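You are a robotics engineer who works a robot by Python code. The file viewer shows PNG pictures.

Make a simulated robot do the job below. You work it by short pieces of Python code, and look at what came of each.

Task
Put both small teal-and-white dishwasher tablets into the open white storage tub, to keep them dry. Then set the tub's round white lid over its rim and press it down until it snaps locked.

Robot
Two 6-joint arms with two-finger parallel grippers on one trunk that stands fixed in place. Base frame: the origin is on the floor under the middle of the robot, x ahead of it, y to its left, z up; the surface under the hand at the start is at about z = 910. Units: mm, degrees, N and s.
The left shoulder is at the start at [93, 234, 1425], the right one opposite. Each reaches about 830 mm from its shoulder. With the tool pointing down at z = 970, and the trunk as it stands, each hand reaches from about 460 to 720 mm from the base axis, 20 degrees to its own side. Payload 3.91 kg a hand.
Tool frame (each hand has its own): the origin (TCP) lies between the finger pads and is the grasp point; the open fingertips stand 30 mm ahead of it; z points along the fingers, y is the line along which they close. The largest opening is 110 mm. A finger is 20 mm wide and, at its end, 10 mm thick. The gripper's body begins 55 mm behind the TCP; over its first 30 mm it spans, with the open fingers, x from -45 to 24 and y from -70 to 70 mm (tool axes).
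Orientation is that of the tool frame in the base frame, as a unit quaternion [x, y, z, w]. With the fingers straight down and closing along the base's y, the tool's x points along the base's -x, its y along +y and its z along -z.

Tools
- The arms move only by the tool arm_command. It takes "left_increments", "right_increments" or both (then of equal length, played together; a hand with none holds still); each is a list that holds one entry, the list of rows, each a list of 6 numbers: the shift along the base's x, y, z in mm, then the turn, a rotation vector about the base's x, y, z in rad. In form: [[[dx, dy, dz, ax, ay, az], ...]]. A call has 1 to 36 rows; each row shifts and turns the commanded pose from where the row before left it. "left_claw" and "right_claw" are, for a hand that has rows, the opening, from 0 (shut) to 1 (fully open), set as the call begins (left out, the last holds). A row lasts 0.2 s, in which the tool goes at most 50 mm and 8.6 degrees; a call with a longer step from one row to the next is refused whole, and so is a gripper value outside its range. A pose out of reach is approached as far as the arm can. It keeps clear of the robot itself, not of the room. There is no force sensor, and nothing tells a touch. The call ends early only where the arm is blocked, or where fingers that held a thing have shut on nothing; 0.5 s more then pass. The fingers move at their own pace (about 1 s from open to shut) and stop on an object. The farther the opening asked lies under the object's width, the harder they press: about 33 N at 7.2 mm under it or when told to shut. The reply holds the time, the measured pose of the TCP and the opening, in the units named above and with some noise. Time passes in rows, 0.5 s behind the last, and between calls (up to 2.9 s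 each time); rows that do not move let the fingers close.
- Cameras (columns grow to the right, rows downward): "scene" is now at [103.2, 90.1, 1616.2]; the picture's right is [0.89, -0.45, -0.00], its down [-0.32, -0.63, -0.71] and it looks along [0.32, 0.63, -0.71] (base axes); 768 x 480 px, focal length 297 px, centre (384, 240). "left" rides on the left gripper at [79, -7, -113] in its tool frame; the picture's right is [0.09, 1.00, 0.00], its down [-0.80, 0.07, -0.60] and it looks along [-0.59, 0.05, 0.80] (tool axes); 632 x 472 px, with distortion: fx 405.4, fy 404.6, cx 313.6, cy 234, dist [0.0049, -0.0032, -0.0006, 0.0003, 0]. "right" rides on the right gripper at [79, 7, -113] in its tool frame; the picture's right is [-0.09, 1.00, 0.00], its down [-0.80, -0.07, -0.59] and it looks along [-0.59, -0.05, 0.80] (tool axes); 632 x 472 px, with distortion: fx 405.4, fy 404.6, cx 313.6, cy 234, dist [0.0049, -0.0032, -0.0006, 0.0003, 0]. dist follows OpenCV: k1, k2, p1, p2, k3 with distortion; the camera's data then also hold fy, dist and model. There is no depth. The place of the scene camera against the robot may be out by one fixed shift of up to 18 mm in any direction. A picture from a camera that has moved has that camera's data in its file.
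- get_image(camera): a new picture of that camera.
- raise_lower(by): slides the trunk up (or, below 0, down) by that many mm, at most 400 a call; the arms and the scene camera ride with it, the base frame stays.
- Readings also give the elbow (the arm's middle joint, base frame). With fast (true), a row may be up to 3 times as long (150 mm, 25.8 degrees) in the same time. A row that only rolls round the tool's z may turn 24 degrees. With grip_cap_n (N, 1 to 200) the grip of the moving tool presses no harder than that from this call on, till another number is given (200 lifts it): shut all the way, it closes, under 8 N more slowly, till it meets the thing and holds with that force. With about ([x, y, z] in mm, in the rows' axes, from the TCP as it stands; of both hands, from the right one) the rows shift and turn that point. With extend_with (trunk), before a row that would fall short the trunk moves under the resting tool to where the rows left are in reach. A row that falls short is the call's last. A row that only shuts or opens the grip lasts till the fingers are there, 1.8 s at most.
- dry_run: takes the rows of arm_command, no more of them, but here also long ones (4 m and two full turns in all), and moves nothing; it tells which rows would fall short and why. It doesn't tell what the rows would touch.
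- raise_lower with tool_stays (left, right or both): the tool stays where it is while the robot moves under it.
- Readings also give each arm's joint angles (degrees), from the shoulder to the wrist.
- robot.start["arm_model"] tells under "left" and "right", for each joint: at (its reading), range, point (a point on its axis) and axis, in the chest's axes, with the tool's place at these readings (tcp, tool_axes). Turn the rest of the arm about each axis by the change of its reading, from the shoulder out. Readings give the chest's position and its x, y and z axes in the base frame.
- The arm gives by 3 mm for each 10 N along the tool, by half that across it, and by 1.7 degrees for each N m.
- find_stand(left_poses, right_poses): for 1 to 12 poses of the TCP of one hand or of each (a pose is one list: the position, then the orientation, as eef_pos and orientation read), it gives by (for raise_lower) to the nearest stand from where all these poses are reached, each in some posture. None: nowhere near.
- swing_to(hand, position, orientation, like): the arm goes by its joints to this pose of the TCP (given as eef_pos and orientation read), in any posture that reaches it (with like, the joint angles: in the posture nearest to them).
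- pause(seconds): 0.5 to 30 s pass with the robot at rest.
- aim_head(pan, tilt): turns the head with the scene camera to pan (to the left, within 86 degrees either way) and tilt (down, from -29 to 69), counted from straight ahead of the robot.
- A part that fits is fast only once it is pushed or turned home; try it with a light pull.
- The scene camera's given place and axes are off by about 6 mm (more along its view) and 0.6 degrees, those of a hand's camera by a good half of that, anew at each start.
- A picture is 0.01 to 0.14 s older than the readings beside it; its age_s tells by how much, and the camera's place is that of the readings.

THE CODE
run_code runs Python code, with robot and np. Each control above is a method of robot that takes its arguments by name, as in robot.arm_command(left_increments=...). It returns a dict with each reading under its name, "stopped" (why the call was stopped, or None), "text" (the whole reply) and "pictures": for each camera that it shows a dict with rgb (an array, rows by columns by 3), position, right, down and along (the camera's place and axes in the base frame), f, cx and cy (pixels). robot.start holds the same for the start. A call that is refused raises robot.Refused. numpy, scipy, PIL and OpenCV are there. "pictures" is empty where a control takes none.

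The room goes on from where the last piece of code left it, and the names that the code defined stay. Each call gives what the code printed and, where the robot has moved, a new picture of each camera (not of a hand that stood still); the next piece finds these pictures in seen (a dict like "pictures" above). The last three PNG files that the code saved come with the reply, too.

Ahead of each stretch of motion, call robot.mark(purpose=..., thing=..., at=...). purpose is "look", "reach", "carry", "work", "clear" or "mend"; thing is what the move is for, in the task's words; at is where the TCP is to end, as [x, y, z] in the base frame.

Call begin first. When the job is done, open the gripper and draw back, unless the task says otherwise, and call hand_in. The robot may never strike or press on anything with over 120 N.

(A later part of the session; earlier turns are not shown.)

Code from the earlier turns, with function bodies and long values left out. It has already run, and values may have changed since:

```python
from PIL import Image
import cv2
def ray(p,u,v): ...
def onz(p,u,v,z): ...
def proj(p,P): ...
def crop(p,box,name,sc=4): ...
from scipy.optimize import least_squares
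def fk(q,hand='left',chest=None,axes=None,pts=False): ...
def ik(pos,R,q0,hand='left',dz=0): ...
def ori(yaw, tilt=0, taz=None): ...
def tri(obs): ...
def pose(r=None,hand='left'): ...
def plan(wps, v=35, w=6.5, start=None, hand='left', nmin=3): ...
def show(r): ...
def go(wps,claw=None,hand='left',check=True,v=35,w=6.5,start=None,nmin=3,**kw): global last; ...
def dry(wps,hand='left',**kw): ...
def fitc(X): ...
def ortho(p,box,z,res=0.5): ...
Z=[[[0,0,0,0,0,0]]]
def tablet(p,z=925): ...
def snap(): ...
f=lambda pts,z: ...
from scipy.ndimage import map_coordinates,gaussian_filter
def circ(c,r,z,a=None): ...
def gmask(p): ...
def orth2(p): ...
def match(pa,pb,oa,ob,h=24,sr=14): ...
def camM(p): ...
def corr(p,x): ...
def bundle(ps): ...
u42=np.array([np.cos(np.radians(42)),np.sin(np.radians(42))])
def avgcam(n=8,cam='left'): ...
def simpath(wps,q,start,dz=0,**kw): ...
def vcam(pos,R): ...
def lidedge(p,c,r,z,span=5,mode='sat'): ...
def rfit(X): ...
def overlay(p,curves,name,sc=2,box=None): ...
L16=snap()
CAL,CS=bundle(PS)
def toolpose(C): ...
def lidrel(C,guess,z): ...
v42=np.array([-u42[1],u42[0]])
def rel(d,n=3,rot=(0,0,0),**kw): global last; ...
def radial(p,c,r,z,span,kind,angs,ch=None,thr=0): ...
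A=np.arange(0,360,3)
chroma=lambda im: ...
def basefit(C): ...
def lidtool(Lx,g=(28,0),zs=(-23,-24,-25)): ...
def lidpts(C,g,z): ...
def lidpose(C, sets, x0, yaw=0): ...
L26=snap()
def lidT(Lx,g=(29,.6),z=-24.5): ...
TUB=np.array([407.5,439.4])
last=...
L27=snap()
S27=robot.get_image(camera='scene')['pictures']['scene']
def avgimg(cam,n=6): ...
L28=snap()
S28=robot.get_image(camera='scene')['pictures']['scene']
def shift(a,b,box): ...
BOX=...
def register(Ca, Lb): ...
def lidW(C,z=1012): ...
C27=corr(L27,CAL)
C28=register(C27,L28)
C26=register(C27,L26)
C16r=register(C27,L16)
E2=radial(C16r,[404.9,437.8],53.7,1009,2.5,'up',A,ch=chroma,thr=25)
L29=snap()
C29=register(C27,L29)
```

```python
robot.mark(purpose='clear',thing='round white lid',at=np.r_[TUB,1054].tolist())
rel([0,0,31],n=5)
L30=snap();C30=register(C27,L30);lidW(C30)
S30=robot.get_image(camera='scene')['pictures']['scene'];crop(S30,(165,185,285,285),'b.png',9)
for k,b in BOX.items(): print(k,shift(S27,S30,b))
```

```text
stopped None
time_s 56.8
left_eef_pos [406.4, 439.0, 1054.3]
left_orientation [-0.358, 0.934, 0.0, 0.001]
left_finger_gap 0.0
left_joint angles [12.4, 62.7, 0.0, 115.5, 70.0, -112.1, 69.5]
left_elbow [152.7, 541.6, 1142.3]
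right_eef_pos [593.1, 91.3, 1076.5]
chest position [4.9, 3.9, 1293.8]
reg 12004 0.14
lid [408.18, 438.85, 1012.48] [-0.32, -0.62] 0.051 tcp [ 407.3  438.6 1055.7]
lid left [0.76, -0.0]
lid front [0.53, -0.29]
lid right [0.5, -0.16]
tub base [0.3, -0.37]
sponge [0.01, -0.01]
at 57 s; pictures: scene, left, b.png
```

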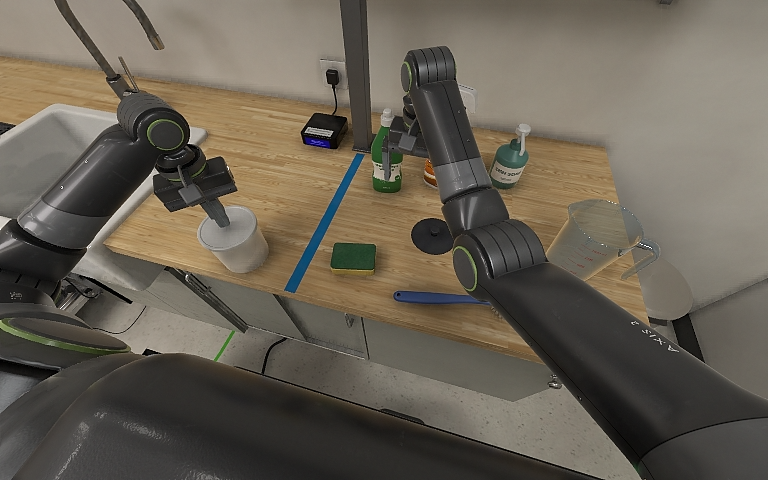

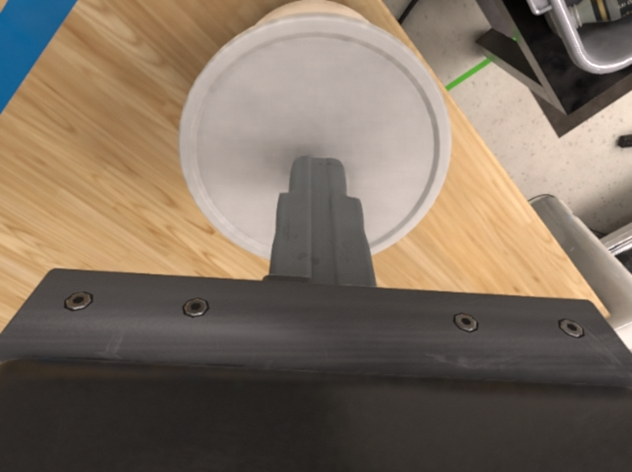

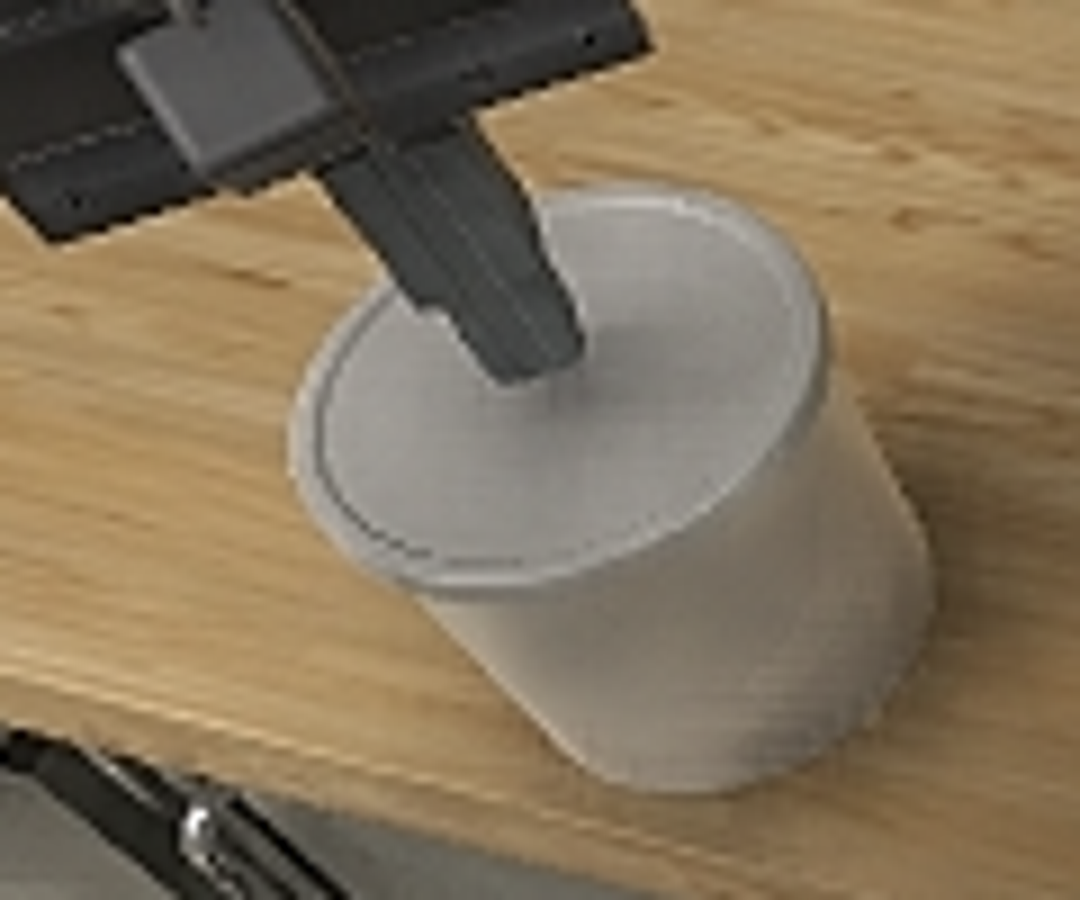

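```python
TUB=np.array([408.0,438.9])
g=TUB-29*u42-0.5*v42
robot.mark(purpose='reach',thing='round white lid, for a light pull',at=np.r_[g,1036].tolist())
go([(np.r_[g-3*u42,1054],ori(42))],claw=1.0,v=8,nmin=7)
if last['left_finger_gap']>108:
    go([(np.r_[g-2*u42,1041],ori(42)),(np.r_[g,1036],ori(42))],v=8)
L31=snap();lidT(L31,g=(29,.6),z=-23.5)
```

```text
stopped None
time_s 58.5
left_eef_pos [385.8, 416.2, 1053.5]
left_orientation [-0.358, 0.934, 0.0, 0.003]
left_finger_gap 109.8
left_joint angles [9.9, 63.2, 0.0, 122.2, 71.5, -111.8, 75.2]
left_elbow [140.0, 547.3, 1142.6]
right_eef_pos [593.5, 90.8, 1076.2]
chest position [4.8, 3.9, 1293.8]
stopped None
time_s 59.7
left_eef_pos [385.3, 420.0, 1036.2]
left_orientation [-0.358, 0.934, 0.0, -0.003]
left_finger_gap 109.8
left_joint angles [8.5, 60.9, 0.0, 120.4, 68.6, -111.5, 72.6]
left_elbow [139.5, 539.8, 1129.6]
right_eef_pos [593.4, 90.9, 1076.0]
chest position [4.9, 3.9, 1293.8]
38 43 (array([ 30.2,   0.4, -25.1]), array([-0.1,  0. ]), np.float64(0.083)) (array([ 29.7,   0.5, -24.8]), array([-0.6, -1.9]), np.float64(0.106))
at 60 s; pictures: scene, left
```

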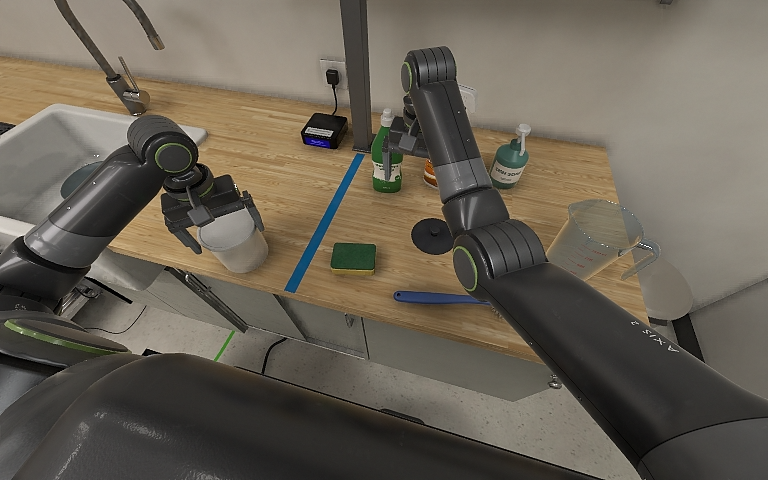

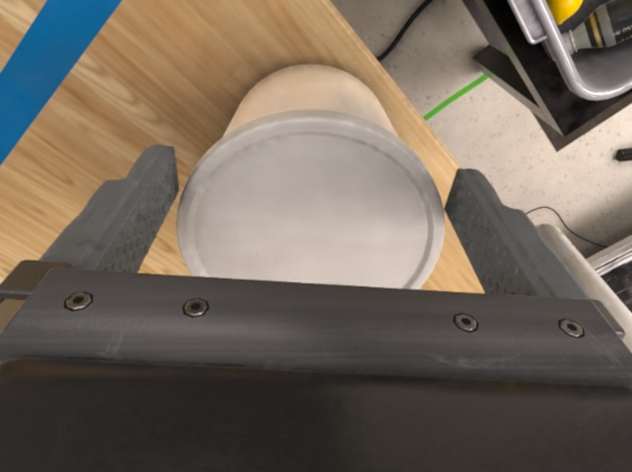

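```python
robot.mark(purpose='work',thing='round white lid: light pull',at=(pose()[0]+[0,0,7]).tolist())
last=robot.arm_command(left_increments=Z,left_claw=0.9,grip_cap_n=14);show(last)
L32=snap();S32=robot.get_image(camera='scene')['pictures']['scene']
if last['left_finger_gap']>105:
    rel([0,0,7],n=4)
L33=snap();S33=robot.get_image(camera='scene')['pictures']['scene']
for Lx in (L32,L33): lidT(Lx,g=(30,.6),z=-25)
for k,b in BOX.items(): print(k,shift(S32,S33,b))
print('hand cam: tub base',shift(L32,L33,(265,58,365,82)),'tape',shift(L32,L33,(20,40,130,130)))
Image.fromarray(np.hstack([np.array(Image.fromarray(p['rgb']).crop((185,195,280,285)).resize((665,630),Image.BICUBIC)) for p in (S32,S33)])).save('a.png')
Image.fromarray(np.vstack([np.array(Image.fromarray(p['rgb']).crop((170,30,460,150)).resize((1160,480),Image.BICUBIC)) for p in (L32,L33)])).save('b.png')
```

```text
stopped None
time_s 60.7
left_eef_pos [385.6, 419.5, 1036.2]
left_orientation [-0.358, 0.934, 0.003, -0.004]
left_finger_gap 108.2
left_joint angles [8.8, 60.5, 0.0, 120.4, 68.2, -112.3, 72.5]
left_elbow [141.7, 538.8, 1126.8]
right_eef_pos [593.4, 90.1, 1077.3]
chest position [4.8, 3.7, 1293.8]
stopped None
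time_s 61.9
left_eef_pos [384.5, 418.9, 1043.8]
left_orientation [-0.358, 0.934, 0.004, -0.004]
left_finger_gap 108.2
left_joint angles [9.3, 61.4, 0.0, 120.9, 69.4, -112.5, 73.4]
left_elbow [141.5, 539.9, 1135.1]
right_eef_pos [593.5, 90.3, 1077.3]
chest position [5.0, 4.0, 1293.8]
39 40 (array([ 30.7,   0.8, -24.9]), array([-0.5,  0.1]), np.float64(0.053)) (array([ 29.9,   0.8, -24.8]), array([-0.1, -1.5]), np.float64(0.078))
39 41 (array([ 30.7,   0.7, -25. ]), array([-0.3, -0. ]), np.float64(0.081)) (array([ 30. ,   0.8, -24.8]), array([-0.1, -1.5]), np.float64(0.074))
lid left [-2.38, -1.97]
lid front [-0.29, -0.8]
lid right [-1.1, -1.29]
tub base [-0.73, 0.13]
sponge [0.02, 0.04]
hand cam: tub base [0.08, -0.61] tape [3.41, -1.43]
at 62 s; pictures: scene, left, a.png, b.png
```

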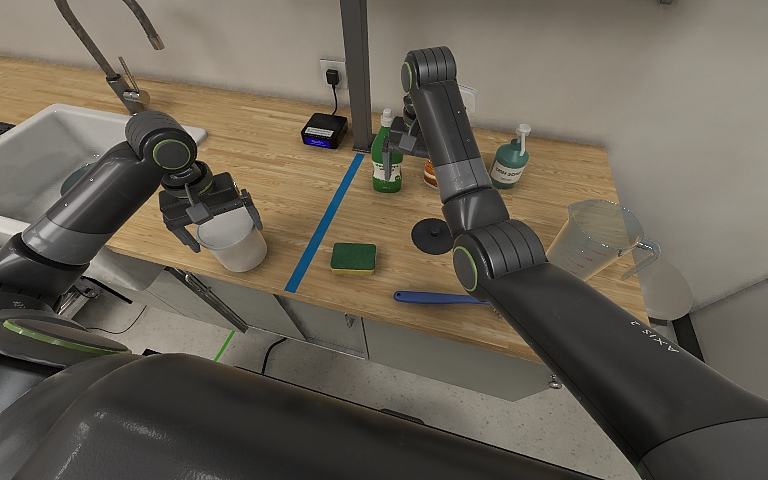

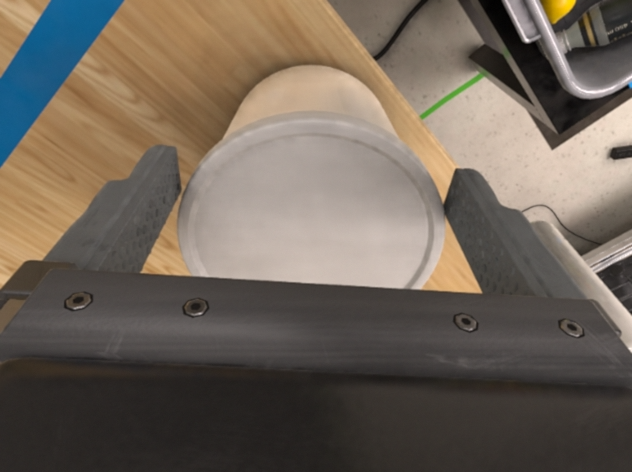

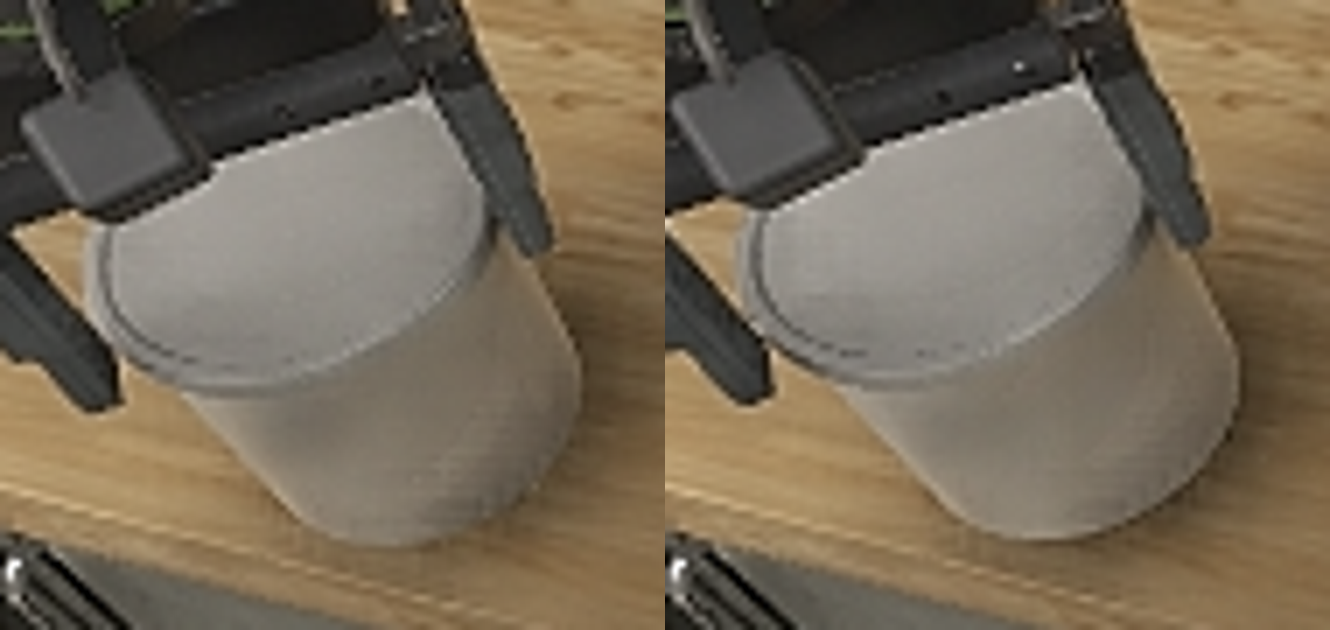

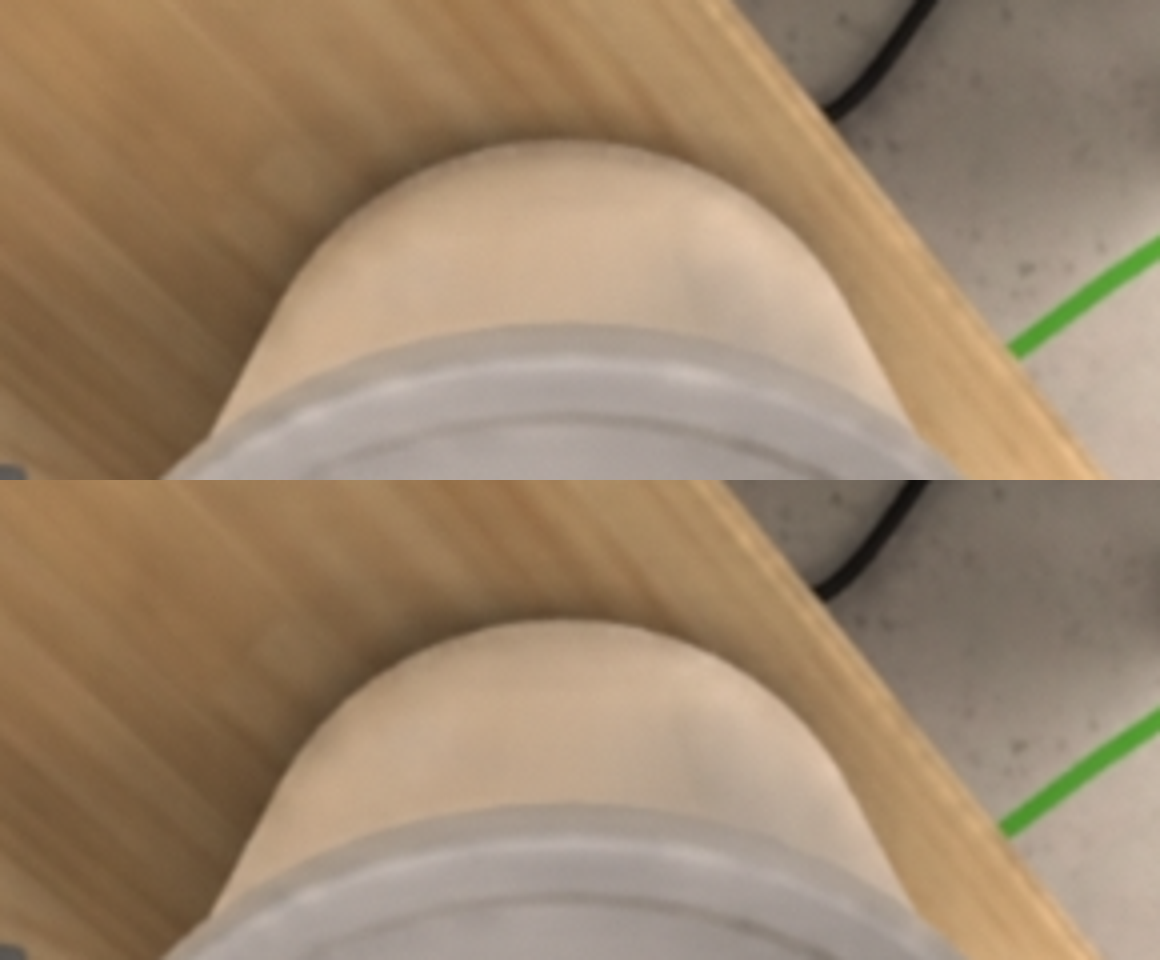

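```python
robot.mark(purpose='carry',thing='closed storage tub back onto the counter',at=(pose()[0]+[0,0,-7]).tolist())
rel([0,0,-7.3],n=4)
p=pose()[0]
robot.mark(purpose='clear',thing='closed storage tub',at=[378,425,1125])
last=robot.arm_command(left_increments=Z,left_claw=1.0);show(last)
W=[(p+np.r_[-5*u42,4],ori(42)),(p+np.r_[-9*u42,30],ori(42)),([378,425,1125],ori(42))]
d=dry(W,v=18)
if 'every row is in reach' in d: go(W,v=18)
L34=snap();C34=register(C27,L34);lidW(C34)
S34=robot.get_image(camera='scene')['pictures']['scene'];crop(S34,(165,185,285,285),'b.png',9)
```

```text
stopped None
time_s 62.9
left_eef_pos [386.1, 418.8, 1036.6]
left_orientation [-0.358, 0.934, 0.004, -0.004]
left_finger_gap 108.2
left_joint angles [8.8, 60.5, 0.0, 120.5, 68.2, -112.4, 72.7]
left_elbow [137.5, 540.3, 1127.3]
right_eef_pos [593.4, 90.2, 1077.4]
chest position [4.8, 3.9, 1293.9]
stopped None
time_s 63.7
left_eef_pos [387.9, 418.6, 1035.5]
left_orientation [-0.358, 0.934, 0.002, -0.005]
left_finger_gap 109.9
left_joint angles [8.8, 60.2, 0.0, 120.3, 68.0, -112.3, 72.4]
left_elbow [142.6, 536.4, 1128.0]
right_eef_pos [593.8, 90.4, 1077.0]
chest position [5.0, 4.0, 1293.8]
8 every row is in reach
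stopped None
time_s 66.3
left_eef_pos [375.8, 425.4, 1124.4]
left_orientation [-0.358, 0.934, 0.001, 0.002]
left_finger_gap 109.9
left_joint angles [13.5, 78.4, 0.0, 123.4, 87.5, -107.0, 79.7]
left_elbow [139.9, 577.0, 1232.5]
right_eef_pos [593.5, 90.2, 1077.3]
chest position [4.9, 4.1, 1293.8]
reg 7886 0.35
lid [408.18, 440.41, 1012.25] [0.31, 0.21] 0.091 tcp [ 376.   425.2 1125.6]
at 66 s; pictures: scene, left, b.png
```

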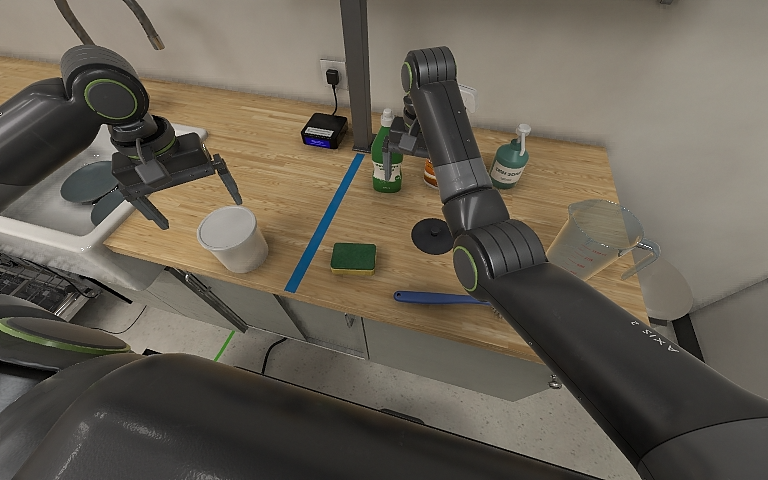

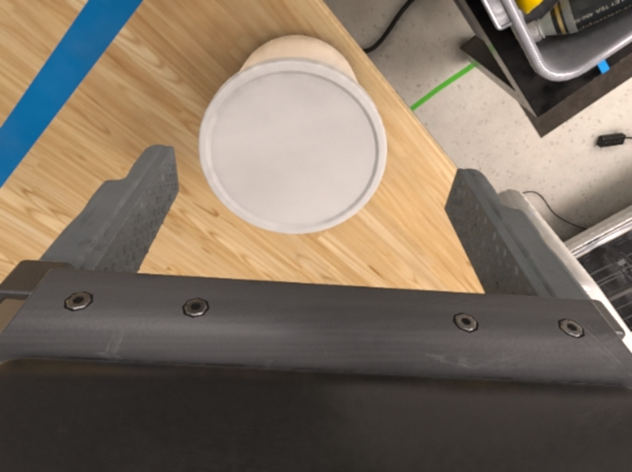

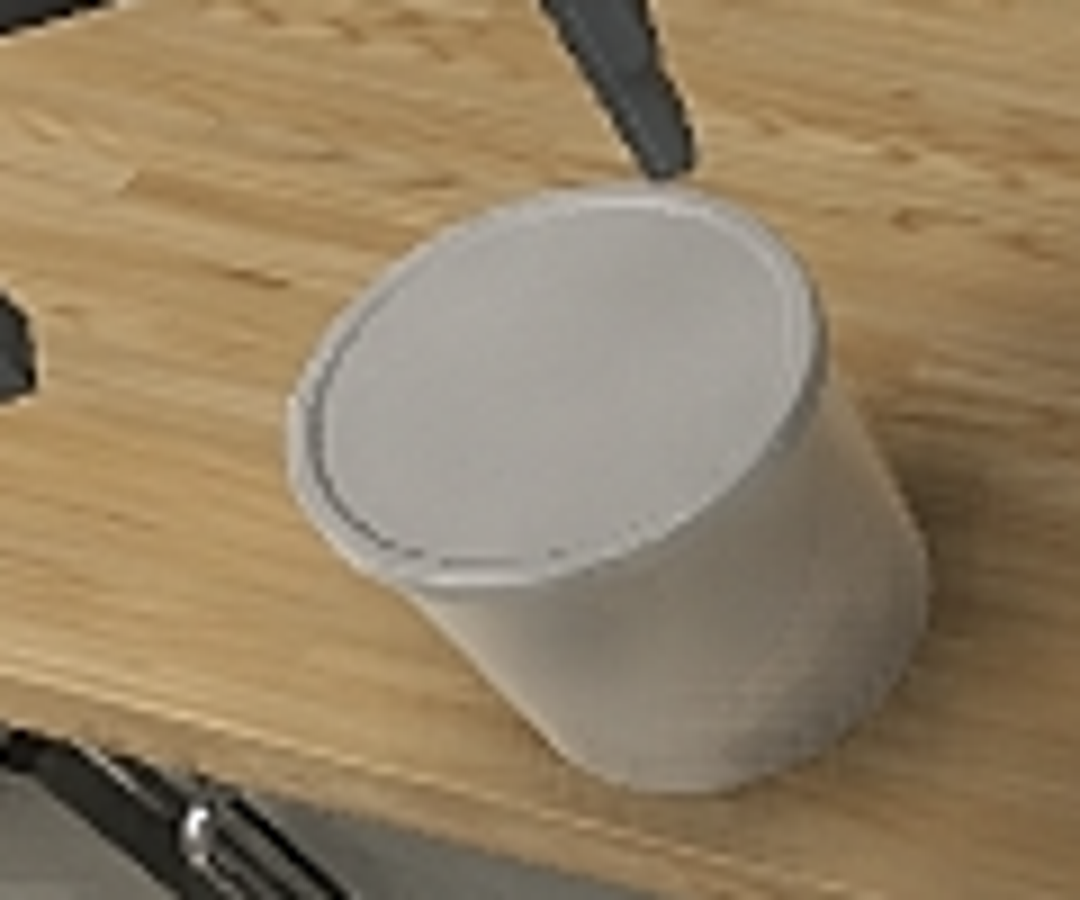

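Request:
hand_in()

```text
Handed in.
```

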